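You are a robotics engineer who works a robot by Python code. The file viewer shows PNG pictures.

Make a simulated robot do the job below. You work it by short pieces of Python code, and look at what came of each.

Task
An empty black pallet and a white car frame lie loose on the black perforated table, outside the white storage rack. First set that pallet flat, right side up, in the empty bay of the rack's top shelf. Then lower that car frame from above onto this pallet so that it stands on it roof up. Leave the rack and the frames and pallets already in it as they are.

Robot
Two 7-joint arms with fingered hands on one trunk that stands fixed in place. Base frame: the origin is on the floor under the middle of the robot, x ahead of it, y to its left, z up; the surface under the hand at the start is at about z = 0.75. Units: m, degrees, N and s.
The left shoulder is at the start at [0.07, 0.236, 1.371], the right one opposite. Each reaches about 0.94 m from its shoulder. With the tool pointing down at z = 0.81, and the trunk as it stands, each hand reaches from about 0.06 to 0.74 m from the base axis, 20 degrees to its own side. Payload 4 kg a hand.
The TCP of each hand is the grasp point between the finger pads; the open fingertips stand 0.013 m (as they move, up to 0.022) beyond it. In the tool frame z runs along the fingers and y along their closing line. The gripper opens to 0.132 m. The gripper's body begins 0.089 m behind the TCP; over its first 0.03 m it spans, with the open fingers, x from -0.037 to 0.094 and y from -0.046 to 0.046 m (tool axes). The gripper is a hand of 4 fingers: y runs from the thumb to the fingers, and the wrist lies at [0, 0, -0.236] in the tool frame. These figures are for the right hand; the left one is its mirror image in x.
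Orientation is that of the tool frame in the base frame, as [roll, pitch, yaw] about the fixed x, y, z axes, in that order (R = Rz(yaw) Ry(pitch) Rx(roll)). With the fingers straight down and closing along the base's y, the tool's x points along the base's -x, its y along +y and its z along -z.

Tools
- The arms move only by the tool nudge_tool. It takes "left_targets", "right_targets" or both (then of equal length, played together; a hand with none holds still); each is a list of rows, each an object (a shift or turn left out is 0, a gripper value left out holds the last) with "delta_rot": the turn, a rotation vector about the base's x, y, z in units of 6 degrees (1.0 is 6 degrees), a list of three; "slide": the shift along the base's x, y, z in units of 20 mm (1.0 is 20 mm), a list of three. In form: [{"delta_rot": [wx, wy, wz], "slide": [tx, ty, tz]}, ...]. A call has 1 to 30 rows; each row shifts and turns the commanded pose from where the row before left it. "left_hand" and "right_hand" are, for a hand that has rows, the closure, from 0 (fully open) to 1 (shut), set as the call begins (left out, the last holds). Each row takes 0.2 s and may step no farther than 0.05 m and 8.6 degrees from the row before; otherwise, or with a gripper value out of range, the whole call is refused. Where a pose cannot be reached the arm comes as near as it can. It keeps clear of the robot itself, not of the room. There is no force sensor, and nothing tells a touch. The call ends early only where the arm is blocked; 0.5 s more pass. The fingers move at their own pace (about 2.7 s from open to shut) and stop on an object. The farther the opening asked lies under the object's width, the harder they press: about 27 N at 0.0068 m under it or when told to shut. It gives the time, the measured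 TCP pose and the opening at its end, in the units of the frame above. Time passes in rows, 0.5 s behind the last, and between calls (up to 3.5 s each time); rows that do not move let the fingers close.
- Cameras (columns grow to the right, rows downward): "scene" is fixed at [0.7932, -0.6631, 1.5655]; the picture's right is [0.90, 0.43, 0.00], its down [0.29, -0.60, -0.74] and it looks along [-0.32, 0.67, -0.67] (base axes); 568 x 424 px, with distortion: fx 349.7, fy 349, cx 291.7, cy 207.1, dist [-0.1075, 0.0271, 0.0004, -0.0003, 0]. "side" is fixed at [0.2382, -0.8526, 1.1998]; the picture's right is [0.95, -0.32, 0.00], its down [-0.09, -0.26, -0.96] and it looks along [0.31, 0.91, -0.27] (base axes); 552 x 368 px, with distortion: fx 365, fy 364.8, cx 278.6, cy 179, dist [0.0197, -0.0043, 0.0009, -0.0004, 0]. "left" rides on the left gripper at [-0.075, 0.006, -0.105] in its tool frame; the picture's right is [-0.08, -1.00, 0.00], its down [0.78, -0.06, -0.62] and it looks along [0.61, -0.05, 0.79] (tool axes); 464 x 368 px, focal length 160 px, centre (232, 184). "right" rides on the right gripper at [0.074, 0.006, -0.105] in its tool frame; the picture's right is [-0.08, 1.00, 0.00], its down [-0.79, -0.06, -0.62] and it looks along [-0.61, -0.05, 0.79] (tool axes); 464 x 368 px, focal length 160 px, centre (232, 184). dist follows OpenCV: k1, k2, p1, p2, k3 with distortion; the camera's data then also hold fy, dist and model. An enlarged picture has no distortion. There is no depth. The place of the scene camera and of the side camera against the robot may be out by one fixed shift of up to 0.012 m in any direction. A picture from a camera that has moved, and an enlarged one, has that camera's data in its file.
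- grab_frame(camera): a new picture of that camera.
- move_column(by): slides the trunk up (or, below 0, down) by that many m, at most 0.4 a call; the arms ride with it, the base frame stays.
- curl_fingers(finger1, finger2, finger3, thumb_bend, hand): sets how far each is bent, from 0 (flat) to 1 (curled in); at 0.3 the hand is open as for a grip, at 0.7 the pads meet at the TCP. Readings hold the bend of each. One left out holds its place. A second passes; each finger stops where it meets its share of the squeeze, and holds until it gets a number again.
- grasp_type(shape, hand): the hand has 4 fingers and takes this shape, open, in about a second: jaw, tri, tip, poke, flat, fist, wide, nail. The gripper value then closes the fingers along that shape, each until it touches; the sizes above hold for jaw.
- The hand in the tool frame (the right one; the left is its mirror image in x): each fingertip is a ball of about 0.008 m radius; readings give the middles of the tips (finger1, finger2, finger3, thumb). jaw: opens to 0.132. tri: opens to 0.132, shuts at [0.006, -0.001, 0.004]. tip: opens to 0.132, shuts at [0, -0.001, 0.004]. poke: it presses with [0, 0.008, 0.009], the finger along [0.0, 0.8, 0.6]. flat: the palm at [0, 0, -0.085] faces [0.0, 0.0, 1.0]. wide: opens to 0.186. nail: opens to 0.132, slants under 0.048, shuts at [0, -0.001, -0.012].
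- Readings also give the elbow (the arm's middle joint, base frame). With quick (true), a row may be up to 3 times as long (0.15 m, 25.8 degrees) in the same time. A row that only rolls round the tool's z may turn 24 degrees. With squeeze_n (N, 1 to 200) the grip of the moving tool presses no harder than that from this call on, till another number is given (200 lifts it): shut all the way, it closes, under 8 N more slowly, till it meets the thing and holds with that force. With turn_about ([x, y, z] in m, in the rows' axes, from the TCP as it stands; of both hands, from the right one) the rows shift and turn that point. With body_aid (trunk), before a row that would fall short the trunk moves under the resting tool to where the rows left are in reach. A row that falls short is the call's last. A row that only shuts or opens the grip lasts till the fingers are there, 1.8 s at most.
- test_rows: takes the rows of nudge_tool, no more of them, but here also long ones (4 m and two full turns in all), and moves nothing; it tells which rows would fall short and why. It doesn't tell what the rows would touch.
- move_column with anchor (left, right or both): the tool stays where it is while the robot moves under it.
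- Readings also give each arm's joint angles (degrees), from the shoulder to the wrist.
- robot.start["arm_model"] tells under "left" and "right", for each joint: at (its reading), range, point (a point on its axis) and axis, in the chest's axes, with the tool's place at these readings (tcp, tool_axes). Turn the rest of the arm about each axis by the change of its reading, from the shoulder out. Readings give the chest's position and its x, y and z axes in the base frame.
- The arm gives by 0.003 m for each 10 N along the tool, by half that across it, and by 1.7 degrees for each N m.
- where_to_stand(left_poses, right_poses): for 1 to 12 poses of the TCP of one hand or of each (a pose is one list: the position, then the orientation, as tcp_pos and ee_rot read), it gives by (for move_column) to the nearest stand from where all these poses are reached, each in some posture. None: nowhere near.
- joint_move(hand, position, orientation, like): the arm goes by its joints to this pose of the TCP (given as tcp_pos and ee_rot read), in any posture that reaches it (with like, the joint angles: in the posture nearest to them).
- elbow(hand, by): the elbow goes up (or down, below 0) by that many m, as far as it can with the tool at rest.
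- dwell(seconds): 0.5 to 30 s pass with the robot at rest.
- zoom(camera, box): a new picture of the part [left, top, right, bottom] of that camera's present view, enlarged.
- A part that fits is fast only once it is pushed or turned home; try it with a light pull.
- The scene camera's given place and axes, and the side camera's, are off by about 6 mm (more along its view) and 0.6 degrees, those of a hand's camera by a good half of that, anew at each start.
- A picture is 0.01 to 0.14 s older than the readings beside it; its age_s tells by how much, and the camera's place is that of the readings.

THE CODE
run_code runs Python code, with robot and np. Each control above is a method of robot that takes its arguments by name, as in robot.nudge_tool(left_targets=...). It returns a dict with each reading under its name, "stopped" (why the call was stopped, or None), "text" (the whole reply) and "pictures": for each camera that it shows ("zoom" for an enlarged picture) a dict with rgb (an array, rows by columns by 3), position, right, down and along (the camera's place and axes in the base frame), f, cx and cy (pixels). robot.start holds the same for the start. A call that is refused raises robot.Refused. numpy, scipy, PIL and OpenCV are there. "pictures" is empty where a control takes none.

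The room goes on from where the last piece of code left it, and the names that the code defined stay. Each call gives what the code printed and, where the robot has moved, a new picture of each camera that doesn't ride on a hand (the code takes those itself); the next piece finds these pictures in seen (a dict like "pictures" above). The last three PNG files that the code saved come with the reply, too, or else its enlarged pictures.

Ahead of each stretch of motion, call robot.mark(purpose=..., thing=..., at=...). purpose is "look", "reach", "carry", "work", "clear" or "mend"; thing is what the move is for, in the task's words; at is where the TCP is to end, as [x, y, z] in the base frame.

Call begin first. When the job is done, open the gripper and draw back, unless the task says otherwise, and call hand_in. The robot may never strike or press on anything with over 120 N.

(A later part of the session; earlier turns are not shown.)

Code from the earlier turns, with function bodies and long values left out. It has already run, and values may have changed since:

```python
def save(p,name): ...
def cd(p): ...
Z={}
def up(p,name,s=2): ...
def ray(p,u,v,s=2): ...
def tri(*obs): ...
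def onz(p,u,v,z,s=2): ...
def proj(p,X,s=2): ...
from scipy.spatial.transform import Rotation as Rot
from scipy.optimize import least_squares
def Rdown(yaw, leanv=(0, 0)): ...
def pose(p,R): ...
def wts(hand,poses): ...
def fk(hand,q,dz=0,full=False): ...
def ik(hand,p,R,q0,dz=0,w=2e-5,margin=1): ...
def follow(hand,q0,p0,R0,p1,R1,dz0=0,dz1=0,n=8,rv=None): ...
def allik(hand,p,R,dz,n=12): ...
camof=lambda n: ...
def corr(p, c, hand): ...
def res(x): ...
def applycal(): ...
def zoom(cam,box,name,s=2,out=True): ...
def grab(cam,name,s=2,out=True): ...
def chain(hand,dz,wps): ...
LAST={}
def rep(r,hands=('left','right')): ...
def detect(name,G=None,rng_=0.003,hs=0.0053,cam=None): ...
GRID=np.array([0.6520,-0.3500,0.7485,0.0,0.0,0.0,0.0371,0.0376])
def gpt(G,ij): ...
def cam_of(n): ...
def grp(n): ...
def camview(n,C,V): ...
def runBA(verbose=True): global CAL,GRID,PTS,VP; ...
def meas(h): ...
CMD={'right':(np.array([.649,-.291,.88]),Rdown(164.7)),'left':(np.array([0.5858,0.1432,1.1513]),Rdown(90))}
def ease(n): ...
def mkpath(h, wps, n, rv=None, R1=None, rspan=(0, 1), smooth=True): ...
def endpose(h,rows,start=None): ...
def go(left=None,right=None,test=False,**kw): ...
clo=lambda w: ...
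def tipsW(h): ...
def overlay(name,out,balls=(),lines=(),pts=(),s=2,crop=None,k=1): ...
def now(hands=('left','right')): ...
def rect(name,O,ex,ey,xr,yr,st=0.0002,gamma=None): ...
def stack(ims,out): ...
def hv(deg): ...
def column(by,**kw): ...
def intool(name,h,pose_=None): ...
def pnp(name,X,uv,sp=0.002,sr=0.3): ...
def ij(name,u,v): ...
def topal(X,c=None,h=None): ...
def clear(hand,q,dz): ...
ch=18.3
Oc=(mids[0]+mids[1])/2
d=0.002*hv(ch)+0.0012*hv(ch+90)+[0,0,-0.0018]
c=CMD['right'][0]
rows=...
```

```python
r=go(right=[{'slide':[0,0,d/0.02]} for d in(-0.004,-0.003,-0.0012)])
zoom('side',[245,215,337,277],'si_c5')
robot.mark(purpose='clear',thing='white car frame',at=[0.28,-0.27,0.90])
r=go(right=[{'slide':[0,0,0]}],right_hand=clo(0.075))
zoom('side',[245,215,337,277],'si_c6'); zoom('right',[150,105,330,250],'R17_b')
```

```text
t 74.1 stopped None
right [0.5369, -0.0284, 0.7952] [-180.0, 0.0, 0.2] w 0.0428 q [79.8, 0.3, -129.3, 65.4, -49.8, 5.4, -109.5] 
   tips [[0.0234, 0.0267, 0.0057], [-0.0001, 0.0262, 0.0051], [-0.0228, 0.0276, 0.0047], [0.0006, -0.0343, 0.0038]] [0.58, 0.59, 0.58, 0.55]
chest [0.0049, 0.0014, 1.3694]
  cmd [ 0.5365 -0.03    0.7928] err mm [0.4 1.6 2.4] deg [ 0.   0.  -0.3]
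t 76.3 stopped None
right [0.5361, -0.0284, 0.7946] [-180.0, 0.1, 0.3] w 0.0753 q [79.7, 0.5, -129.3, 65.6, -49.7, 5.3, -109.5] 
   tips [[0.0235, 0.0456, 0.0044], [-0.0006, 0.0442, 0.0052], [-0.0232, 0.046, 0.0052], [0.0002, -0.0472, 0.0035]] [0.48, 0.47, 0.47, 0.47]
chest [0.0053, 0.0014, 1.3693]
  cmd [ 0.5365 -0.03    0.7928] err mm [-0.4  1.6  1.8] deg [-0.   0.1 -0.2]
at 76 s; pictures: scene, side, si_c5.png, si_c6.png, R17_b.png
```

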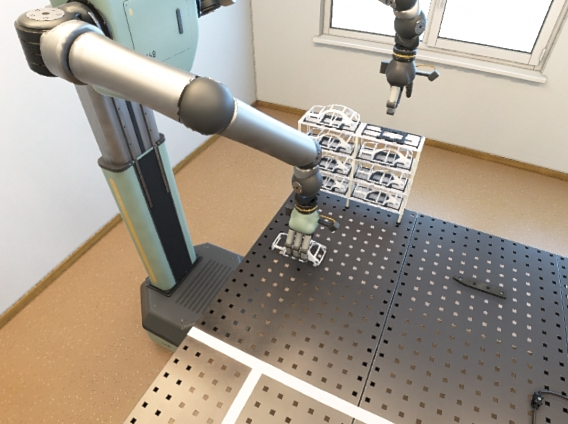

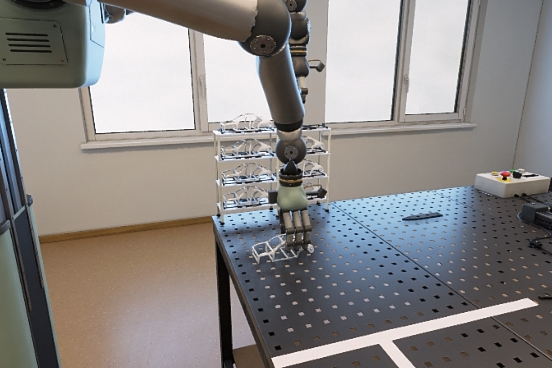

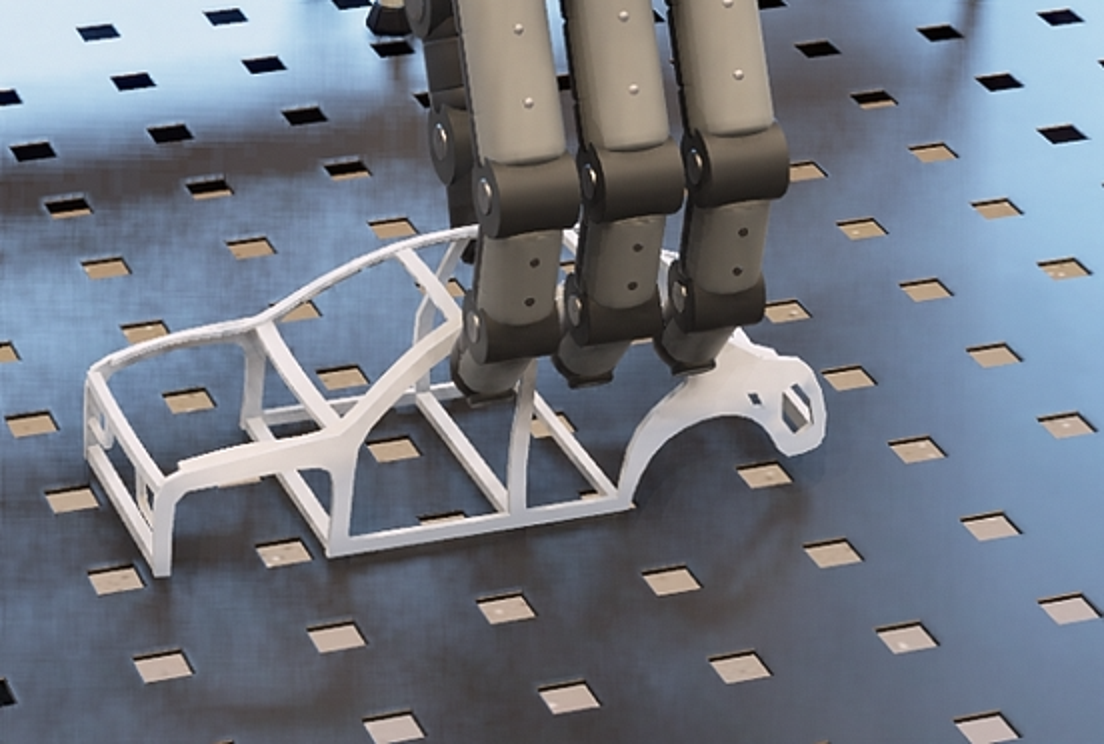

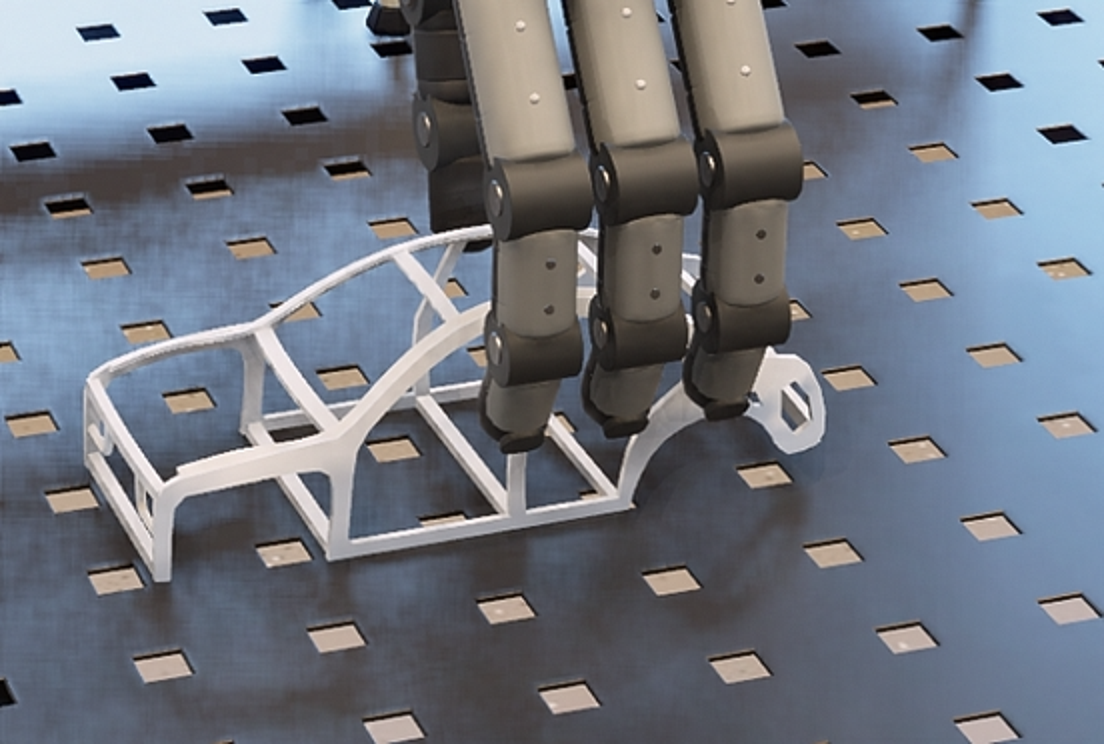

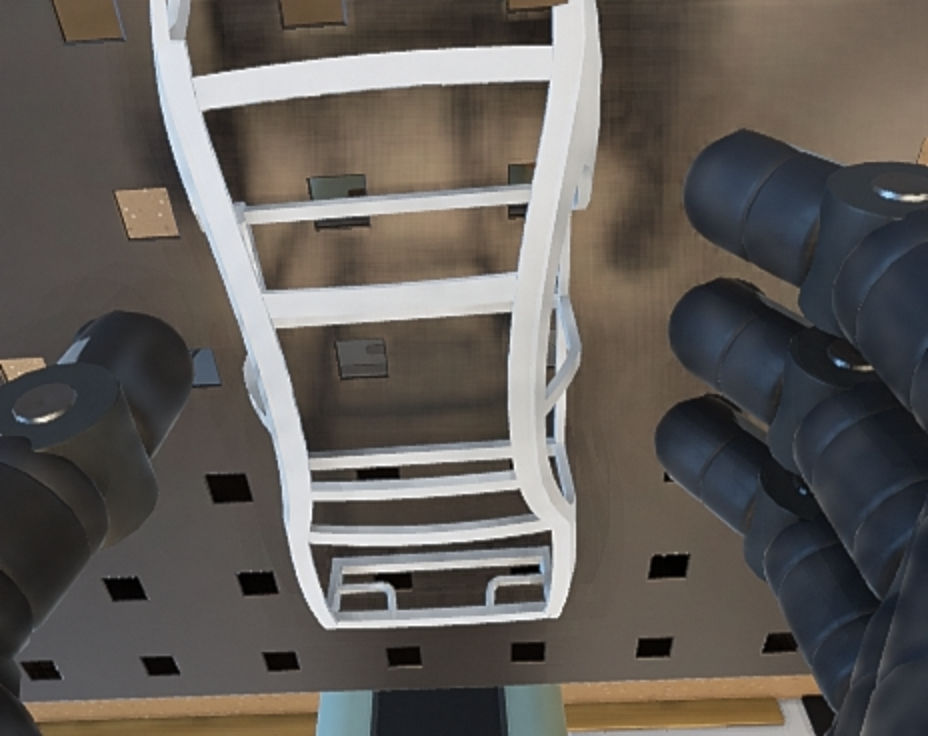

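```python
a=onz('si_c6',330,560,GRID[2]); b=onz('si_c6',635,506,GRID[2]); f=onz('si_c6',155,581,GRID[2]); print(a,b,f,np.linalg.norm(a-b))
hs=[(147,213),(362,358),(229,488),(125,588),(257,583),(669,566),(160,665),(281,661),(404,656),(528,652),(654,647),(338,201)]
pnp('R17_b',gpt(GRID,[ij('R17_b',*h) for h in hs]),hs)
ch2=180.0; Oc2=np.array([(a[0]+0.0526+b[0]-0.0149)/2,(a[1]+b[1])/2+0.0313,GRID[2]]); print(Oc2)
stack([rect('R17_b',Oc2+[0,0,0.003],hv(ch2),hv(ch2+90),(-.06,.1),(-.04,.04),st=0.00018),rect('R17_b',Oc2+[0,0,0.045],hv(ch2),hv(ch2+90),(-.06,.1),(-.04,.04),st=0.00018)],'o1')
GL=Oc2-0.0065*hv(ch2)+[0,0.003,0]
c=CMD['right'][0]
rr=mkpath('right',[c+[0,0,0.065],[0.28,-0.27,0.90]],15)
rl=mkpath('left',[[0.61,0.08,1.12],[GL[0],GL[1],0.90],[GL[0],GL[1],0.83]],21,R1=Rdown(90))
go(left=rl,right=rr,test=True)
pl_,pr_=CMD['left'],CMD['right']
for k in range(21):
    pl_=endpose('left',[rl[k]],pl_); pr_=endpose('right',[rr[k]],pr_) if k<15 else pr_
    print(k,pl_[0].round(2),pr_[0].round(2),round(np.linalg.norm((pl_[0]-pr_[0])[:2]),2),end=' | ')
```

```text
[ 0.4787 -0.0571  0.7506] [ 0.5485 -0.0555  0.7506] [ 0.4412 -0.0539  0.7506] 0.0698790769907861
pnp R17_b [-1.23  1.25  0.54] [-0.03 -0.07 -0.08] rms 0.43
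[ 0.5324 -0.025   0.7506]
left_targets 21 max step 0.0331 0.0
right_targets 21 max step 0.0373 0.0
every row is in reach
left fingertips at the last pose, as now bent (base frame): [[0.561, 0.081, 0.842], [0.537, -0.003, 0.841], [0.515, 0.082, 0.842], [0.537, -0.041, 0.843]]
right fingertips at the last pose, as now bent (base frame): [[0.303, -0.315, 0.896], [0.28, -0.315, 0.896], [0.257, -0.316, 0.896], [0.279, -0.223, 0.897]]
0 [0.67 0.26 1.11] [ 0.54 -0.03  0.81] 0.32 | 1 [0.66 0.25 1.11] [ 0.54 -0.03  0.82] 0.3 | 2 [0.66 0.23 1.11] [ 0.53 -0.03  0.85] 0.29 | 3 [0.65 0.21 1.11] [ 0.52 -0.05  0.86] 0.29 | 4 [0.64 0.19 1.12] [ 0.49 -0.07  0.86] 0.3 | 5 [0.64 0.16 1.12] [ 0.47 -0.09  0.87] 0.31 | 6 [0.63 0.13 1.12] [ 0.44 -0.12  0.87] 0.31 | 7 [0.62 0.11 1.11] [ 0.41 -0.14  0.88] 0.32 | 8 [0.61 0.08 1.1 ] [ 0.39 -0.17  0.88] 0.33 | 9 [0.6  0.06 1.08] [ 0.36 -0.19  0.89] 0.34 | 10 [0.59 0.05 1.05] [ 0.34 -0.21  0.89] 0.36 | 11 [0.58 0.03 1.02] [ 0.32 -0.23  0.89] 0.37 | 12 [0.57 0.02 0.99] [ 0.3  -0.25  0.9 ] 0.38 | 13 [0.56 0.01 0.96] [ 0.29 -0.26  0.9 ] 0.38 | 14 [ 0.55 -0.    0.94] [ 0.28 -0.27  0.9 ] 0.38 | 15 [ 0.54 -0.01  0.92] [ 0.28 -0.27  0.9 ] 0.37 | 16 [ 0.54 -0.02  0.89] [ 0.28 -0.27  0.9 ] 0.36 | 17 [ 0.54 -0.02  0.87] [ 0.28 -0.27  0.9 ] 0.36 | 18 [ 0.54 -0.02  0.85] [ 0.28 -0.27  0.9 ] 0.36 | 19 [ 0.54 -0.02  0.84] [ 0.28 -0.27  0.9 ] 0.36 | 20 [ 0.54 -0.02  0.83] [ 0.28 -0.27  0.9 ] 0.36 |
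at 76 s; pictures: scene, side, o1.png
```

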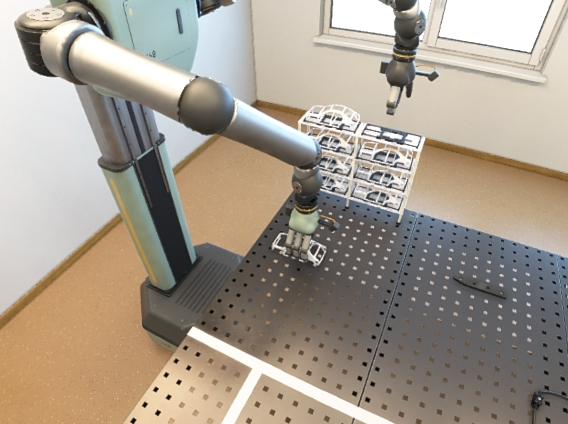

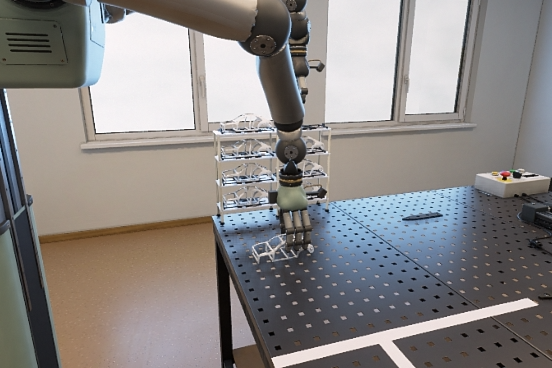

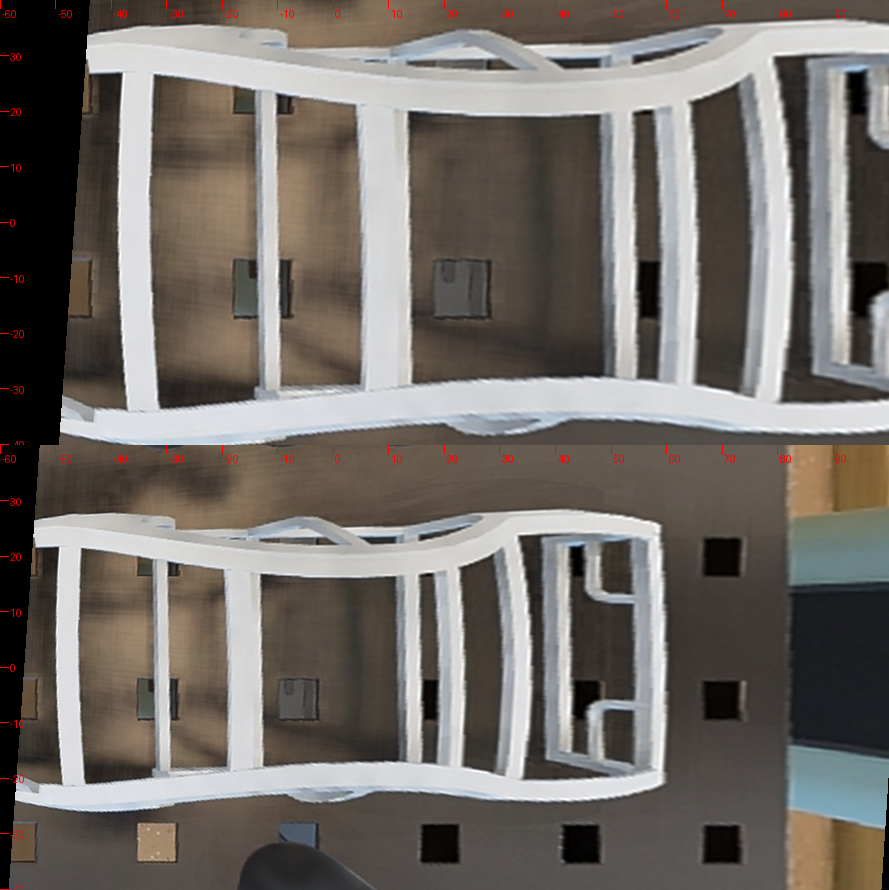

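```python
Oc2=np.array([0.5309,-0.0252,GRID[2]]); ch2=180.6
GL=Oc2-0.0065*hv(ch2)+[0.001,0.0015,0]
robot.mark(purpose='reach',thing='white car frame',at=[GL[0],GL[1],0.795])
r=robot.grasp_type(shape='jaw',hand='left'); rep(r,('left',))
rl=mkpath('left',[[0.61,0.08,1.12],[GL[0],GL[1],0.89],[GL[0],GL[1],0.798]],23,R1=Rdown(ch2-90))
r=go(left=rl,right=rr,left_hand=clo(0.066),squeeze_n=8)
print('clear',clear('left',LAST['left_joint angles'],0))
zoom('left',[134,105,314,250],'L9_b'); zoom('side',[245,215,337,277],'si_c7')
```

```text
t 77.2 stopped None
left [0.666, 0.27, 1.1119] [179.8, -0.1, -179.9] w 0.1255 q [111.7, 23.3, -127.6, 63.5, -73.0, 30.0, -141.7] 
   tips [[-0.0238, 0.0752, 0.0052], [0.0001, 0.0698, 0.0058], [0.0233, 0.0746, 0.0048], [0.0, -0.0719, 0.005]] [0.29, 0.33, 0.29, 0.33]
chest [0.0053, 0.0014, 1.3693]
t 83.0 stopped None
left [0.5354, -0.0221, 0.7986] [180.0, 0.0, -179.5] w 0.0653 q [77.7, -6.6, -127.3, 57.6, -52.9, 7.2, -108.6] 
   tips [[-0.0234, 0.0406, 0.0045], [-0.0001, 0.0409, 0.0046], [0.023, 0.0396, 0.0049], [0.0003, -0.0416, 0.0044]] [0.5, 0.5, 0.5, 0.5]
right [0.2811, -0.2722, 0.8998] [-179.9, 0.1, 0.2] w 0.0753 q [85.0, 61.4, -125.0, 136.7, -62.3, -29.4, -111.6] 
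   tips [[0.0235, 0.0456, 0.0044], [-0.0006, 0.0442, 0.0052], [-0.0232, 0.046, 0.0052], [0.0002, -0.0472, 0.0035]] [0.48, 0.47, 0.47, 0.47]
chest [0.0047, -0.0028, 1.37]
  cmd [ 0.5384 -0.0236  0.798 ] err mm [-3.   1.5  0.6] deg [ 0.   0.  -0.1]
  cmd [ 0.28 -0.27  0.9 ] err mm [ 1.1 -2.2 -0.2] deg [ 0.1  0.1 -0.3]
clear 0.1349291739805653
at 83 s; pictures: scene, side, L9_b.png, si_c7.png
```

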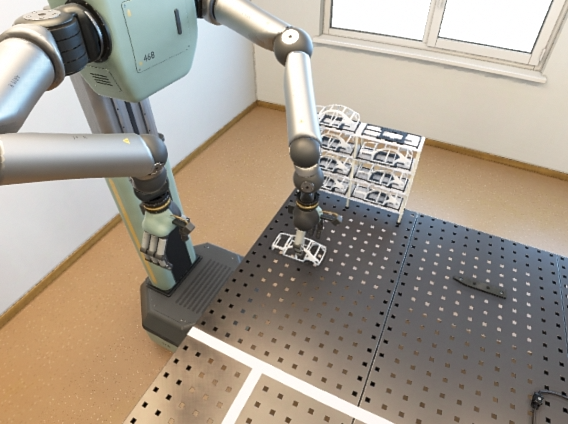

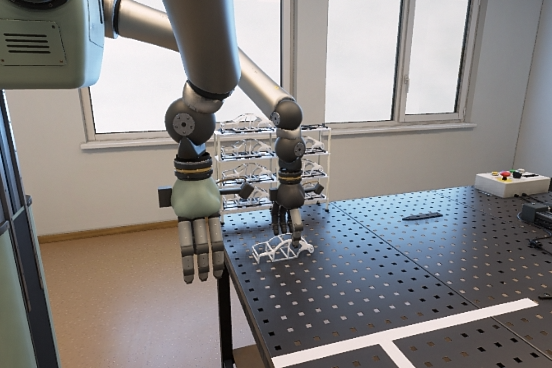

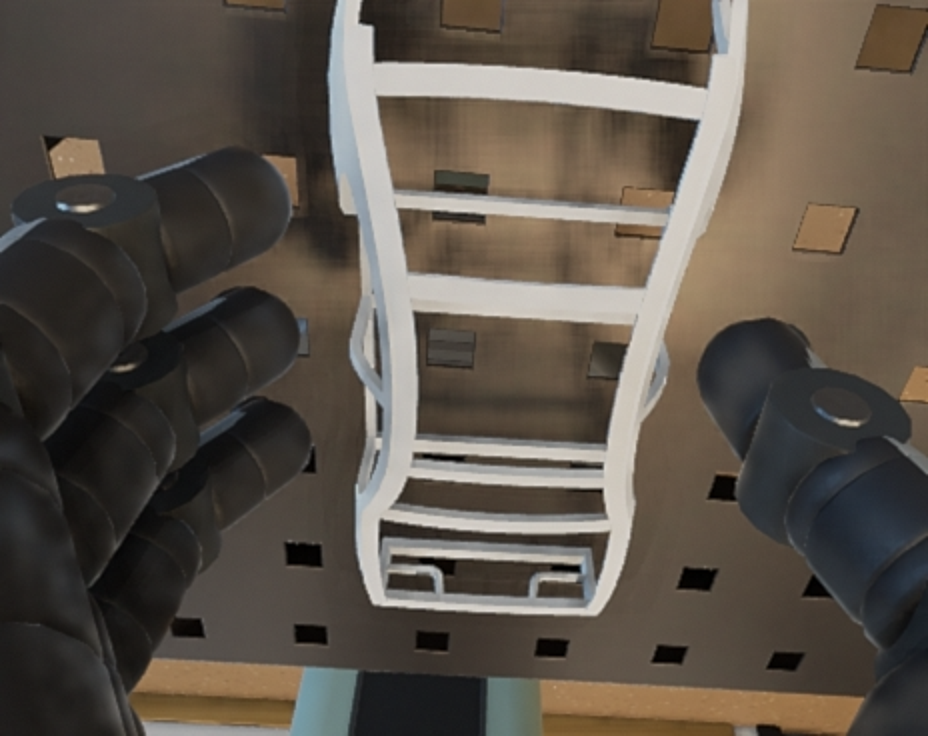

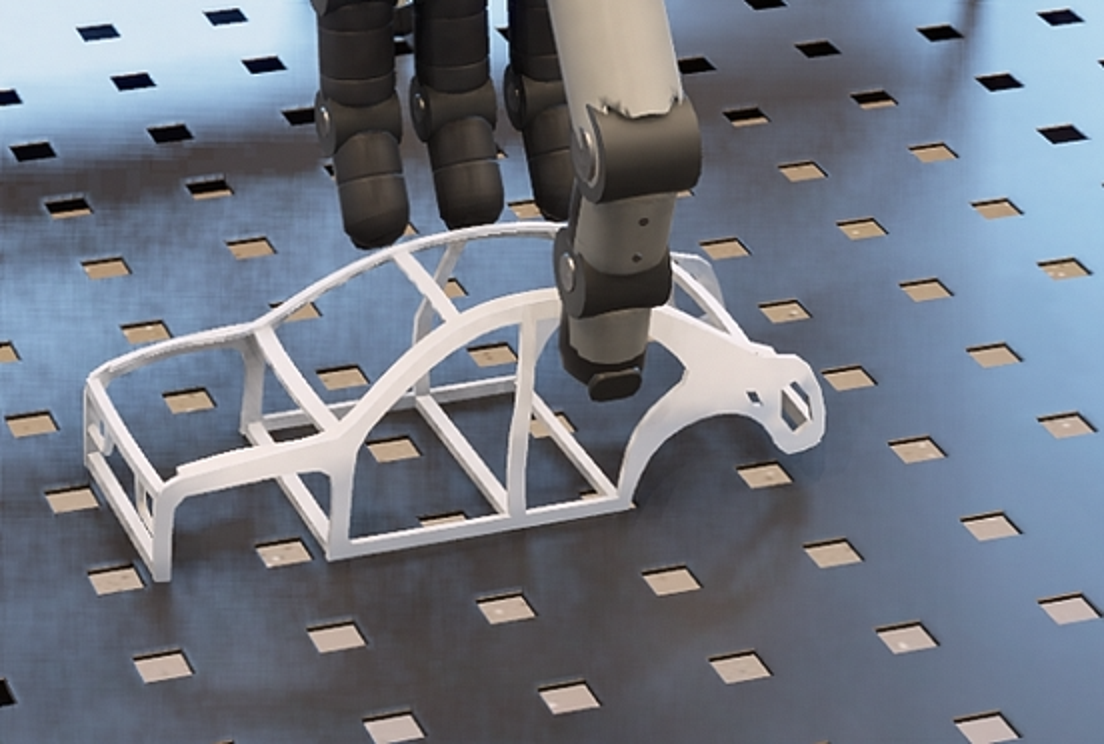

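```python
hs=[(893,38),(826,228),(451,347),(303,554),(698,578),(188,627),(311,634),(432,641),(551,648),(669,654),(785,661),(461,197)]
dc=pnp('L9_b',gpt(GRID,[ij('L9_b',*h) for h in hs]),hs)
for a,b in[((235,204),(560,186)),((250,337),(470,192)),((266,440),(376,212)),((756,376),(601,350))]:
    X,e=tri(('L9_b',*a),('si_c7',*b)); print(topal(X,Oc2,ch2),np.round(np.array(e)*1000,1))
print([topal(t,Oc2,ch2) for t in tipsW('left')])
BX={'r':[190,55,295,138],'m':[190,112,285,187],'f':[192,170,269,231]}
for k,b in BX.items():
    zoom('left',b,'L9_'+k); Z['L9_'+k]=corr(Z['L9_'+k],dc,True)
```

```text
pnp L9_b [0.95 0.32 1.28] [ 0.07  0.02 -0.11] rms 0.58
[-28.3 -44.3  42.3] [0.1 0.1]
[ -6.2 -44.2  44.1] [0.1 0.1]
[ 16.7 -44.1  42.7] [0.1 0.1]
[-5.  39.6 43.3] [0.3 0.3]
[array([-28. , -43.6,  43.5]), array([ -4.7, -44. ,  43.4]), array([ 18.4, -42.7,  43.1]), array([-4.2, 38.5, 43.6])]
at 83 s; pictures: L9_r.png, L9_m.png, L9_f.png
```

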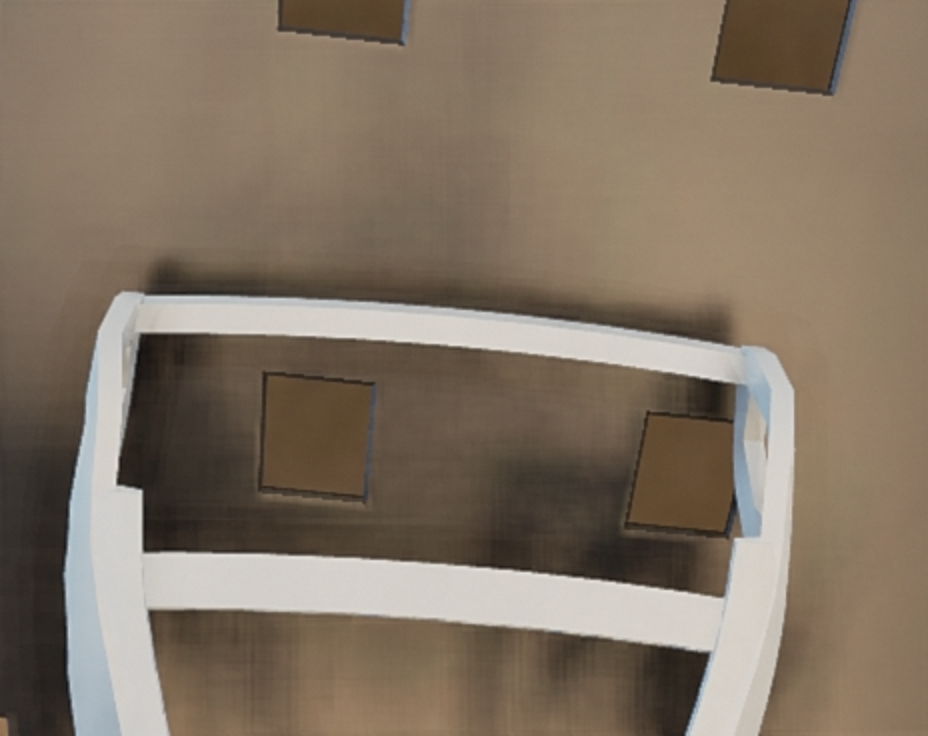

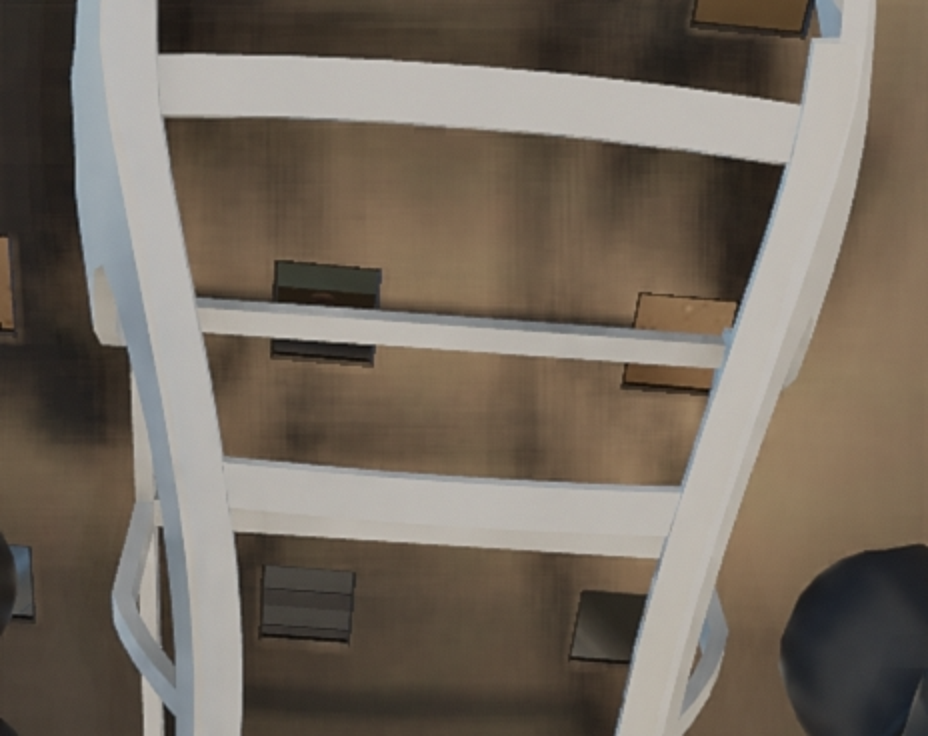

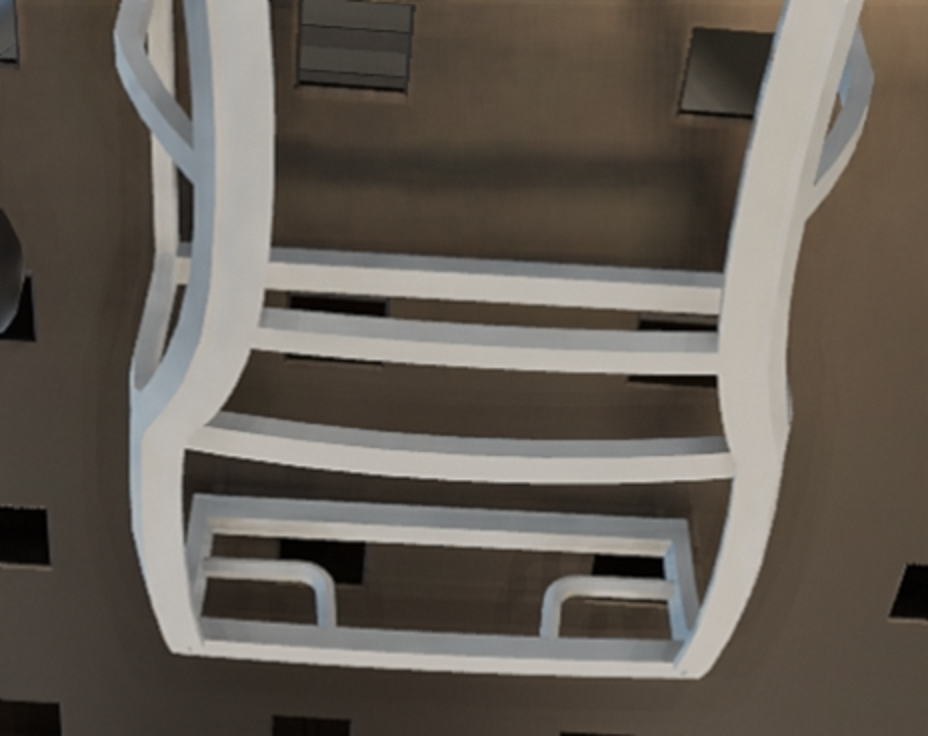

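```python
r=go(left=[{'slide':[0.001/0.02,-0.0015/0.02,-0.0033/0.02]}]+[{'slide':[0,0,0]}]*4,left_hand=1.0,squeeze_n=8)
zoom('left',[134,105,314,250],'L10_b')
robot.mark(purpose='carry',thing='white car frame',at=[0.699,0.265,1.088])
r=go(left=[{'slide':[0,0,d/0.02]} for d in(0.003,0.005,0.007)])
zoom('left',[134,105,314,250],'L11_b'); zoom('side',[245,215,337,277],'si_c8')
```

```text
t 84.5 stopped None
left [0.5388, -0.0227, 0.7951] [179.9, 0.0, -179.5] w 0.045 q [77.2, -7.2, -127.7, 56.1, -52.7, 7.7, -109.1] 
   tips [[-0.0226, 0.0307, 0.0051], [0.0006, 0.0283, 0.0061], [0.023, 0.0281, 0.0045], [0.0003, -0.0331, 0.0036]] [0.57, 0.58, 0.58, 0.55]
chest [0.0046, -0.0029, 1.37]
  cmd [ 0.5394 -0.0251  0.7947] err mm [-0.6  2.4  0.4] deg [ 0.1  0.  -0.1]
t 85.6 stopped None
left [0.5366, -0.0232, 0.8088] [179.9, 0.0, -179.5] w 0.0272 q [79.1, -6.1, -126.5, 59.5, -53.8, 7.1, -107.9] 
   tips [[-0.0227, 0.0204, 0.0038], [-0.0003, 0.0183, 0.0035], [0.0232, 0.019, 0.0038], [0.0, -0.0184, 0.0009]] [0.63, 0.64, 0.64, 0.62]
chest [0.0046, -0.0028, 1.37]
  cmd [ 0.5394 -0.0251  0.8097] err mm [-2.8  1.9 -0.9] deg [ 0.1  0.  -0.1]
at 86 s; pictures: scene, side, L10_b.png, L11_b.png, si_c8.png
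```

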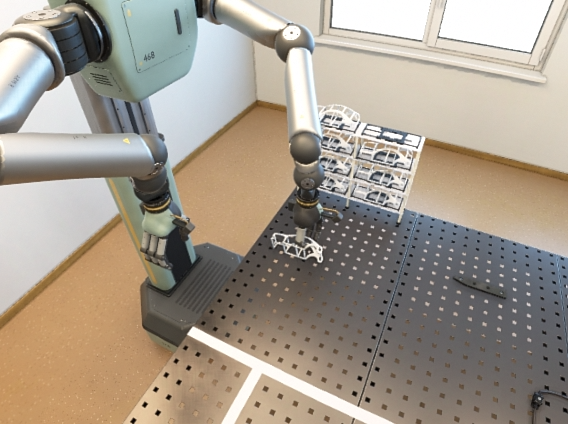

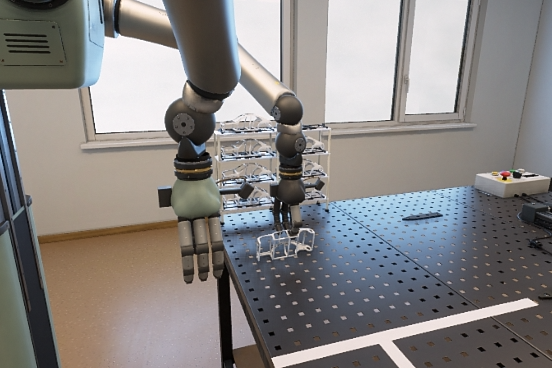

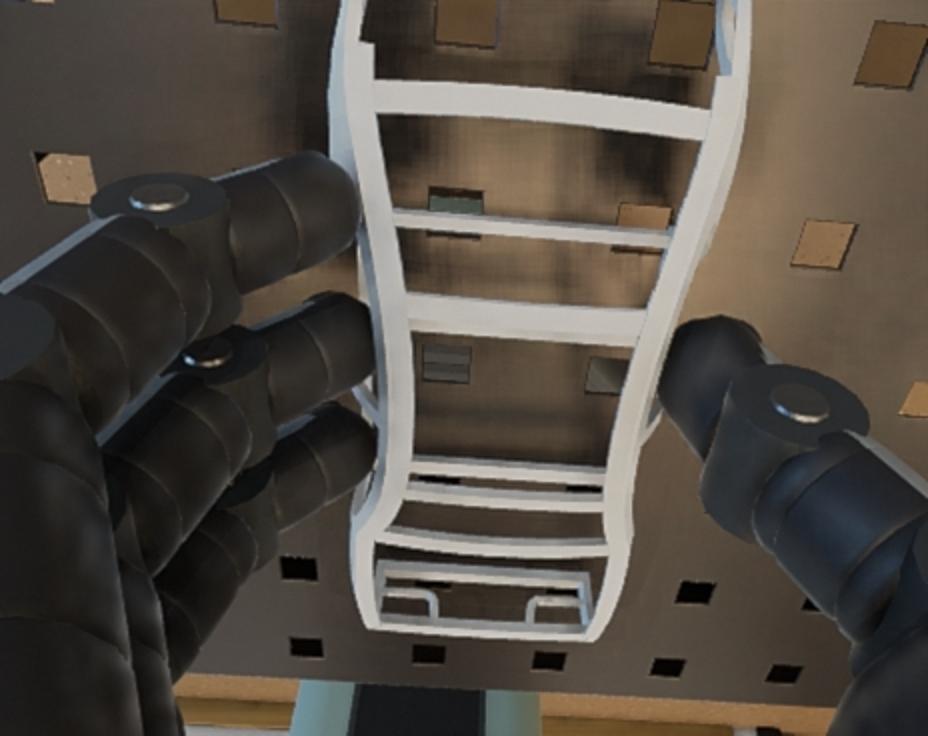

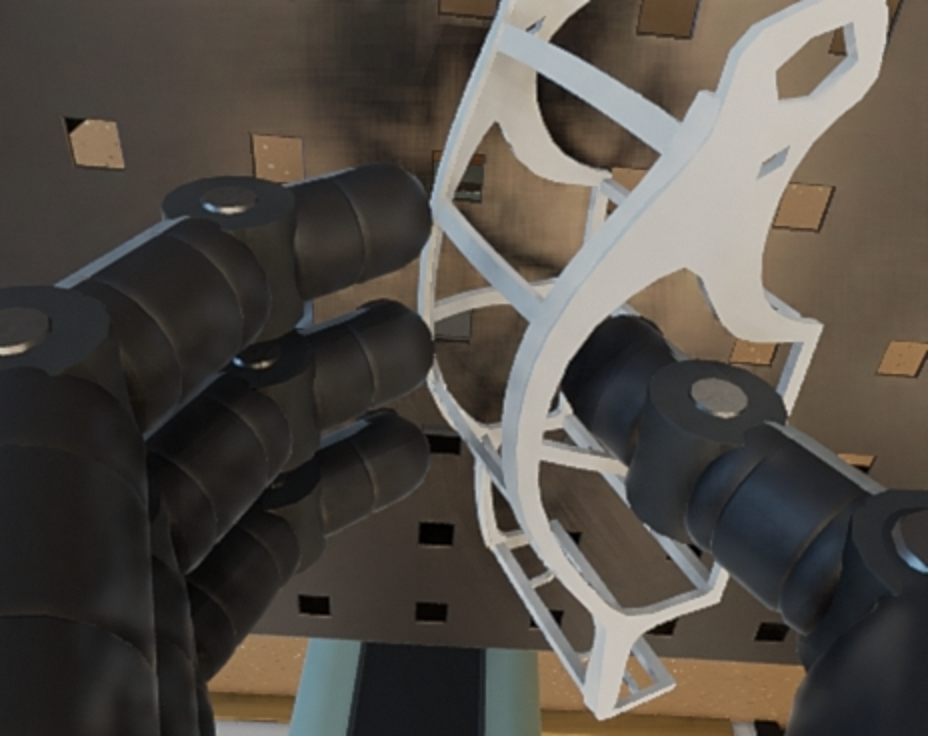

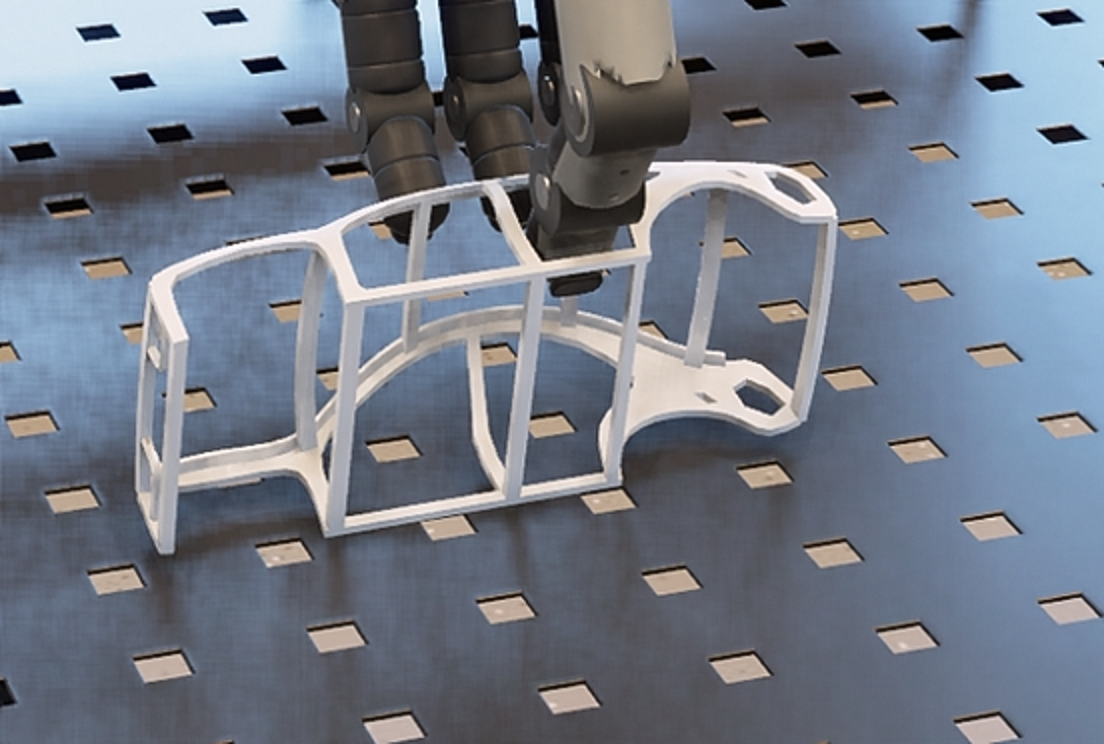

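```python
zoom('left',[150,70,350,260],'L12_b'); zoom('side',[245,215,337,277],'si_c9'); zoom('scene',[255,212,350,283],'sc_c9')
```

```text
at 87 s; pictures: L12_b.png, si_c9.png, sc_c9.png
```

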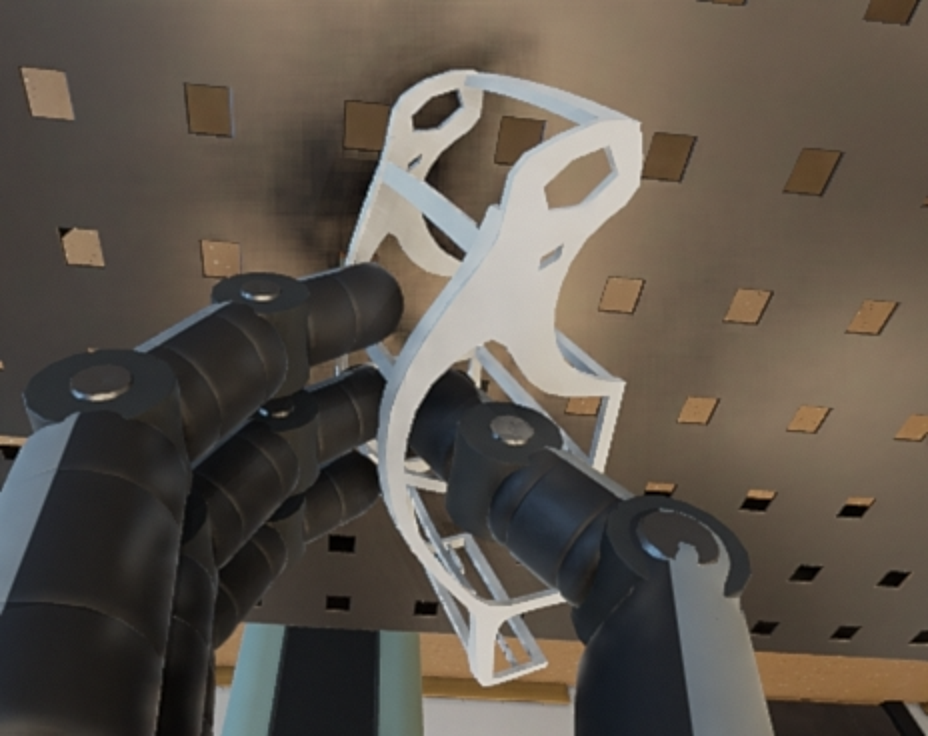

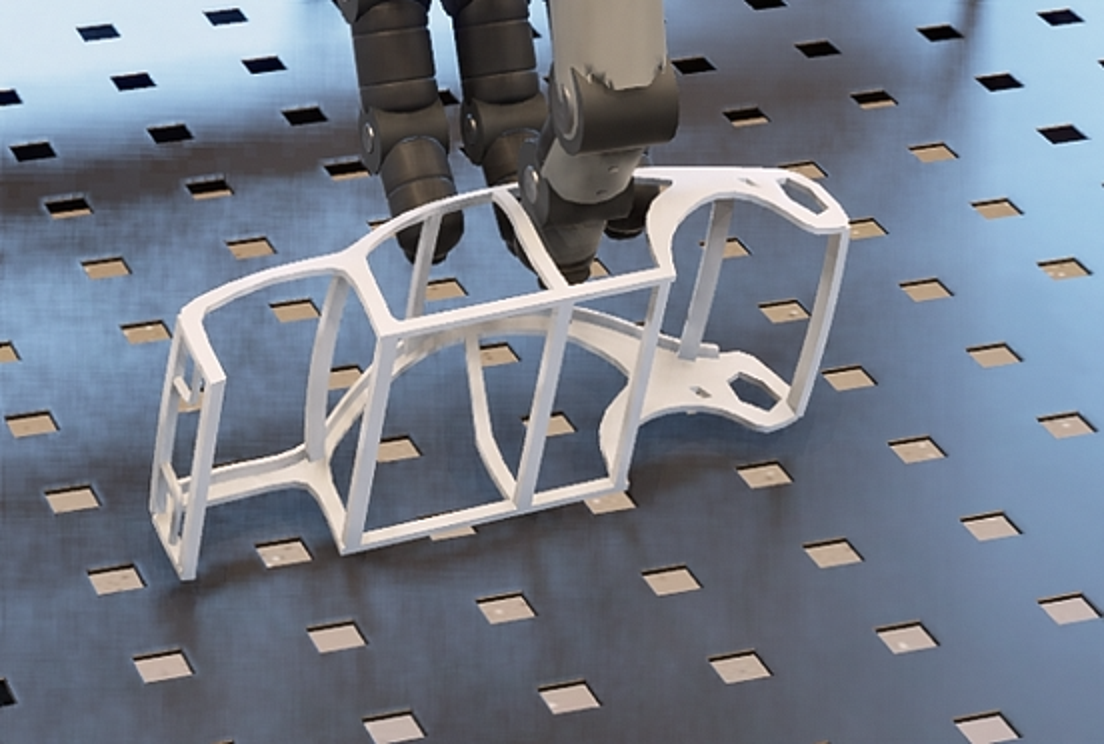

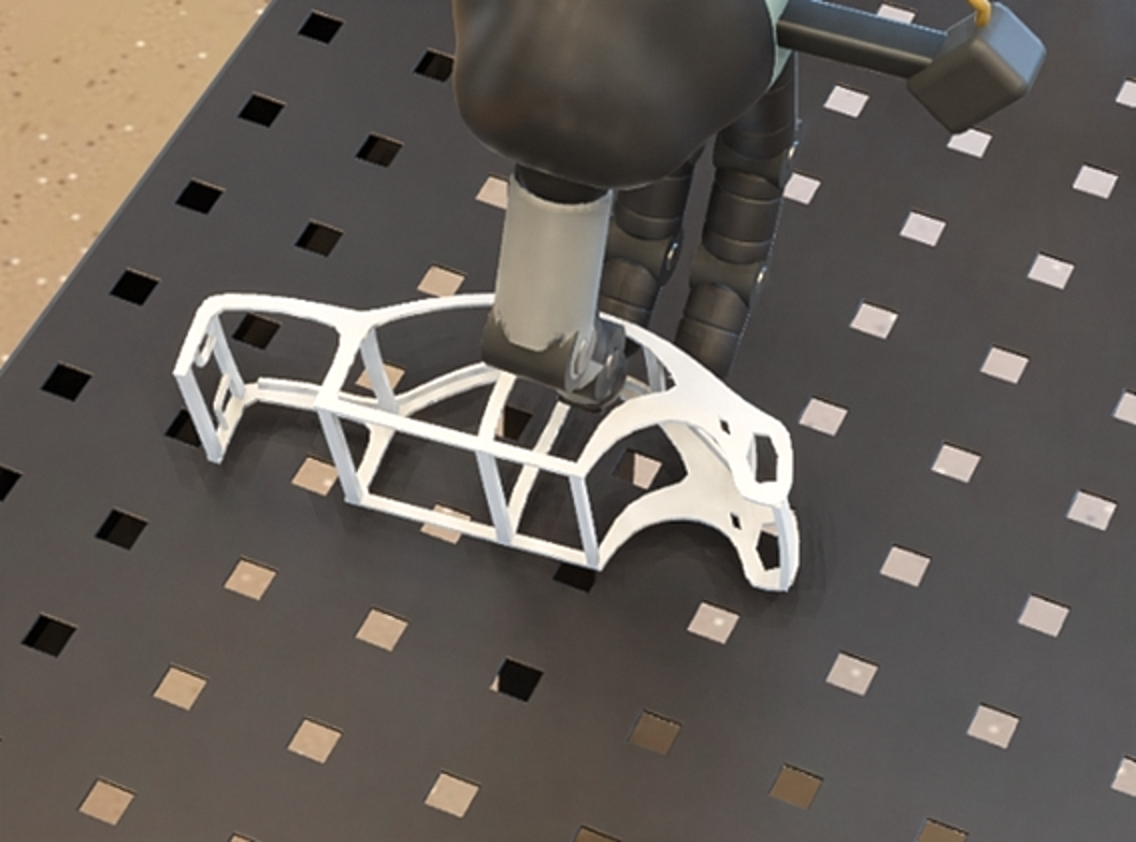

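```python
def fitpose(obs,x0,prior=None):
    def f(x):
        R=Rot.from_rotvec(x[3:]); return np.concatenate([proj(n,x[:3]+R.apply(np.array(m)/1000))-[u,v] for m,n,u,v in obs])
    s=least_squares(f,x0,x_scale='jac',loss='soft_l1',f_scale=3); print('rms',np.sqrt((s.fun**2).mean()).round(2),'max',np.abs(s.fun).max().round(1)); return s.x[:3],Rot.from_rotvec(s.x[3:])
obs=[((52.6,31.3,0),'si_c9',384,336),((52.6,31.3,0),'sc_c9',319,405),((-14.9,31.3,0),'si_c9',674,277),((-14.9,31.3,0),'sc_c9',582,475),((-14.9,31.3,0),'L12_b',625,382),
((52.6,-31.3,0),'si_c9',343,553),((52.6,-31.3,0),'sc_c9',349,501),((-14.9,-31.3,0),'si_c9',629,487),((-14.9,-31.3,0),'sc_c9',598,569),
((89.5,28,0),'si_c9',212,381),((89.5,28,0),'sc_c9',175,373),((89.5,-28,0),'si_c9',182,579),((89.5,-28,0),'sc_c9',209,460)]
Pc,Rc=fitpose(obs,np.r_[0.53,-0.05,0.78,(Rot.from_euler('z',180,degrees=True)*Rot.from_euler('x',70,degrees=True)).as_rotvec()])
print(Pc,Rc.as_euler('xyz',degrees=True))
KP={'sillF_lo':(52.6,-31.3,0),'sillR_lo':(-14.9,-31.3,0),'front_lo':(89.5,-28,0),'sillF_up':(52.6,31.3,0),'sillR_up':(-14.9,31.3,0),'Bmid_lo':(10,-31.3,21),'rail_up':(-6,21.5,43.5),'rail_lo':(-6,-21.5,43.5),'com':(8,0,22),'arch_lo':(-30,-31.5,22),'rear_lo':(-62,-29,9)}
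for k,m in KP.items(): print(k,(Pc+Rc.apply(np.array(m)/1000)).round(4))
print('TCP',CMD['left'][0],LAST['left_tcp_pos'])
```

```text
rms 1.63 max 4.8
[ 0.5354 -0.0593  0.7803] [  71.1268   -0.0973 -173.5731]
sillF_lo [ 0.482  -0.0551  0.7508]
sillR_lo [ 0.5491 -0.0476  0.7507]
front_lo [ 0.4455 -0.0603  0.754 ]
sillF_up [ 0.4844 -0.0753  0.81  ]
sillR_up [ 0.5514 -0.0677  0.8099]
Bmid_lo [ 0.5221 -0.0306  0.7575]
rail_up [ 0.5376 -0.0246  0.8147]
rail_lo [ 0.536  -0.0108  0.774 ]
com [ 0.5252 -0.0395  0.7874]
arch_lo [ 0.5617 -0.0251  0.7576]
rear_lo [ 0.595  -0.0346  0.7557]
TCP [ 0.5394 -0.0251  0.8097] [0.5366, -0.0232, 0.8088]
at 87 s; pictures: none, as the robot has not moved
```

```python
robot.mark(purpose='mend',thing='white car frame',at=[0.549,-0.10,0.789])
r=robot.curl_fingers(finger1=0.2,finger3=0.2,hand='left'); rep(r,('left',))
zoom('left',[150,70,350,260],'L13_b'); zoom('side',[245,215,337,277],'si_c10'); zoom('scene',[255,212,350,283],'sc_c10')
```

```text
t 88.3 stopped None
left [0.5378, -0.0224, 0.8083] [180.0, 0.0, -179.5] w 0.0234 q [79.1, -6.1, -126.5, 59.3, -53.8, 7.3, -108.0] 
   tips [[-0.0228, 0.0202, 0.0103], [-0.0005, 0.0062, 0.0057], [0.0229, 0.0231, 0.0105], [0.0, -0.0088, 0.0034]] [0.61, 0.7, 0.6, 0.7]
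chest [0.0046, -0.0029, 1.37]
at 88 s; pictures: scene, side, L13_b.png, si_c10.png, sc_c10.png
```

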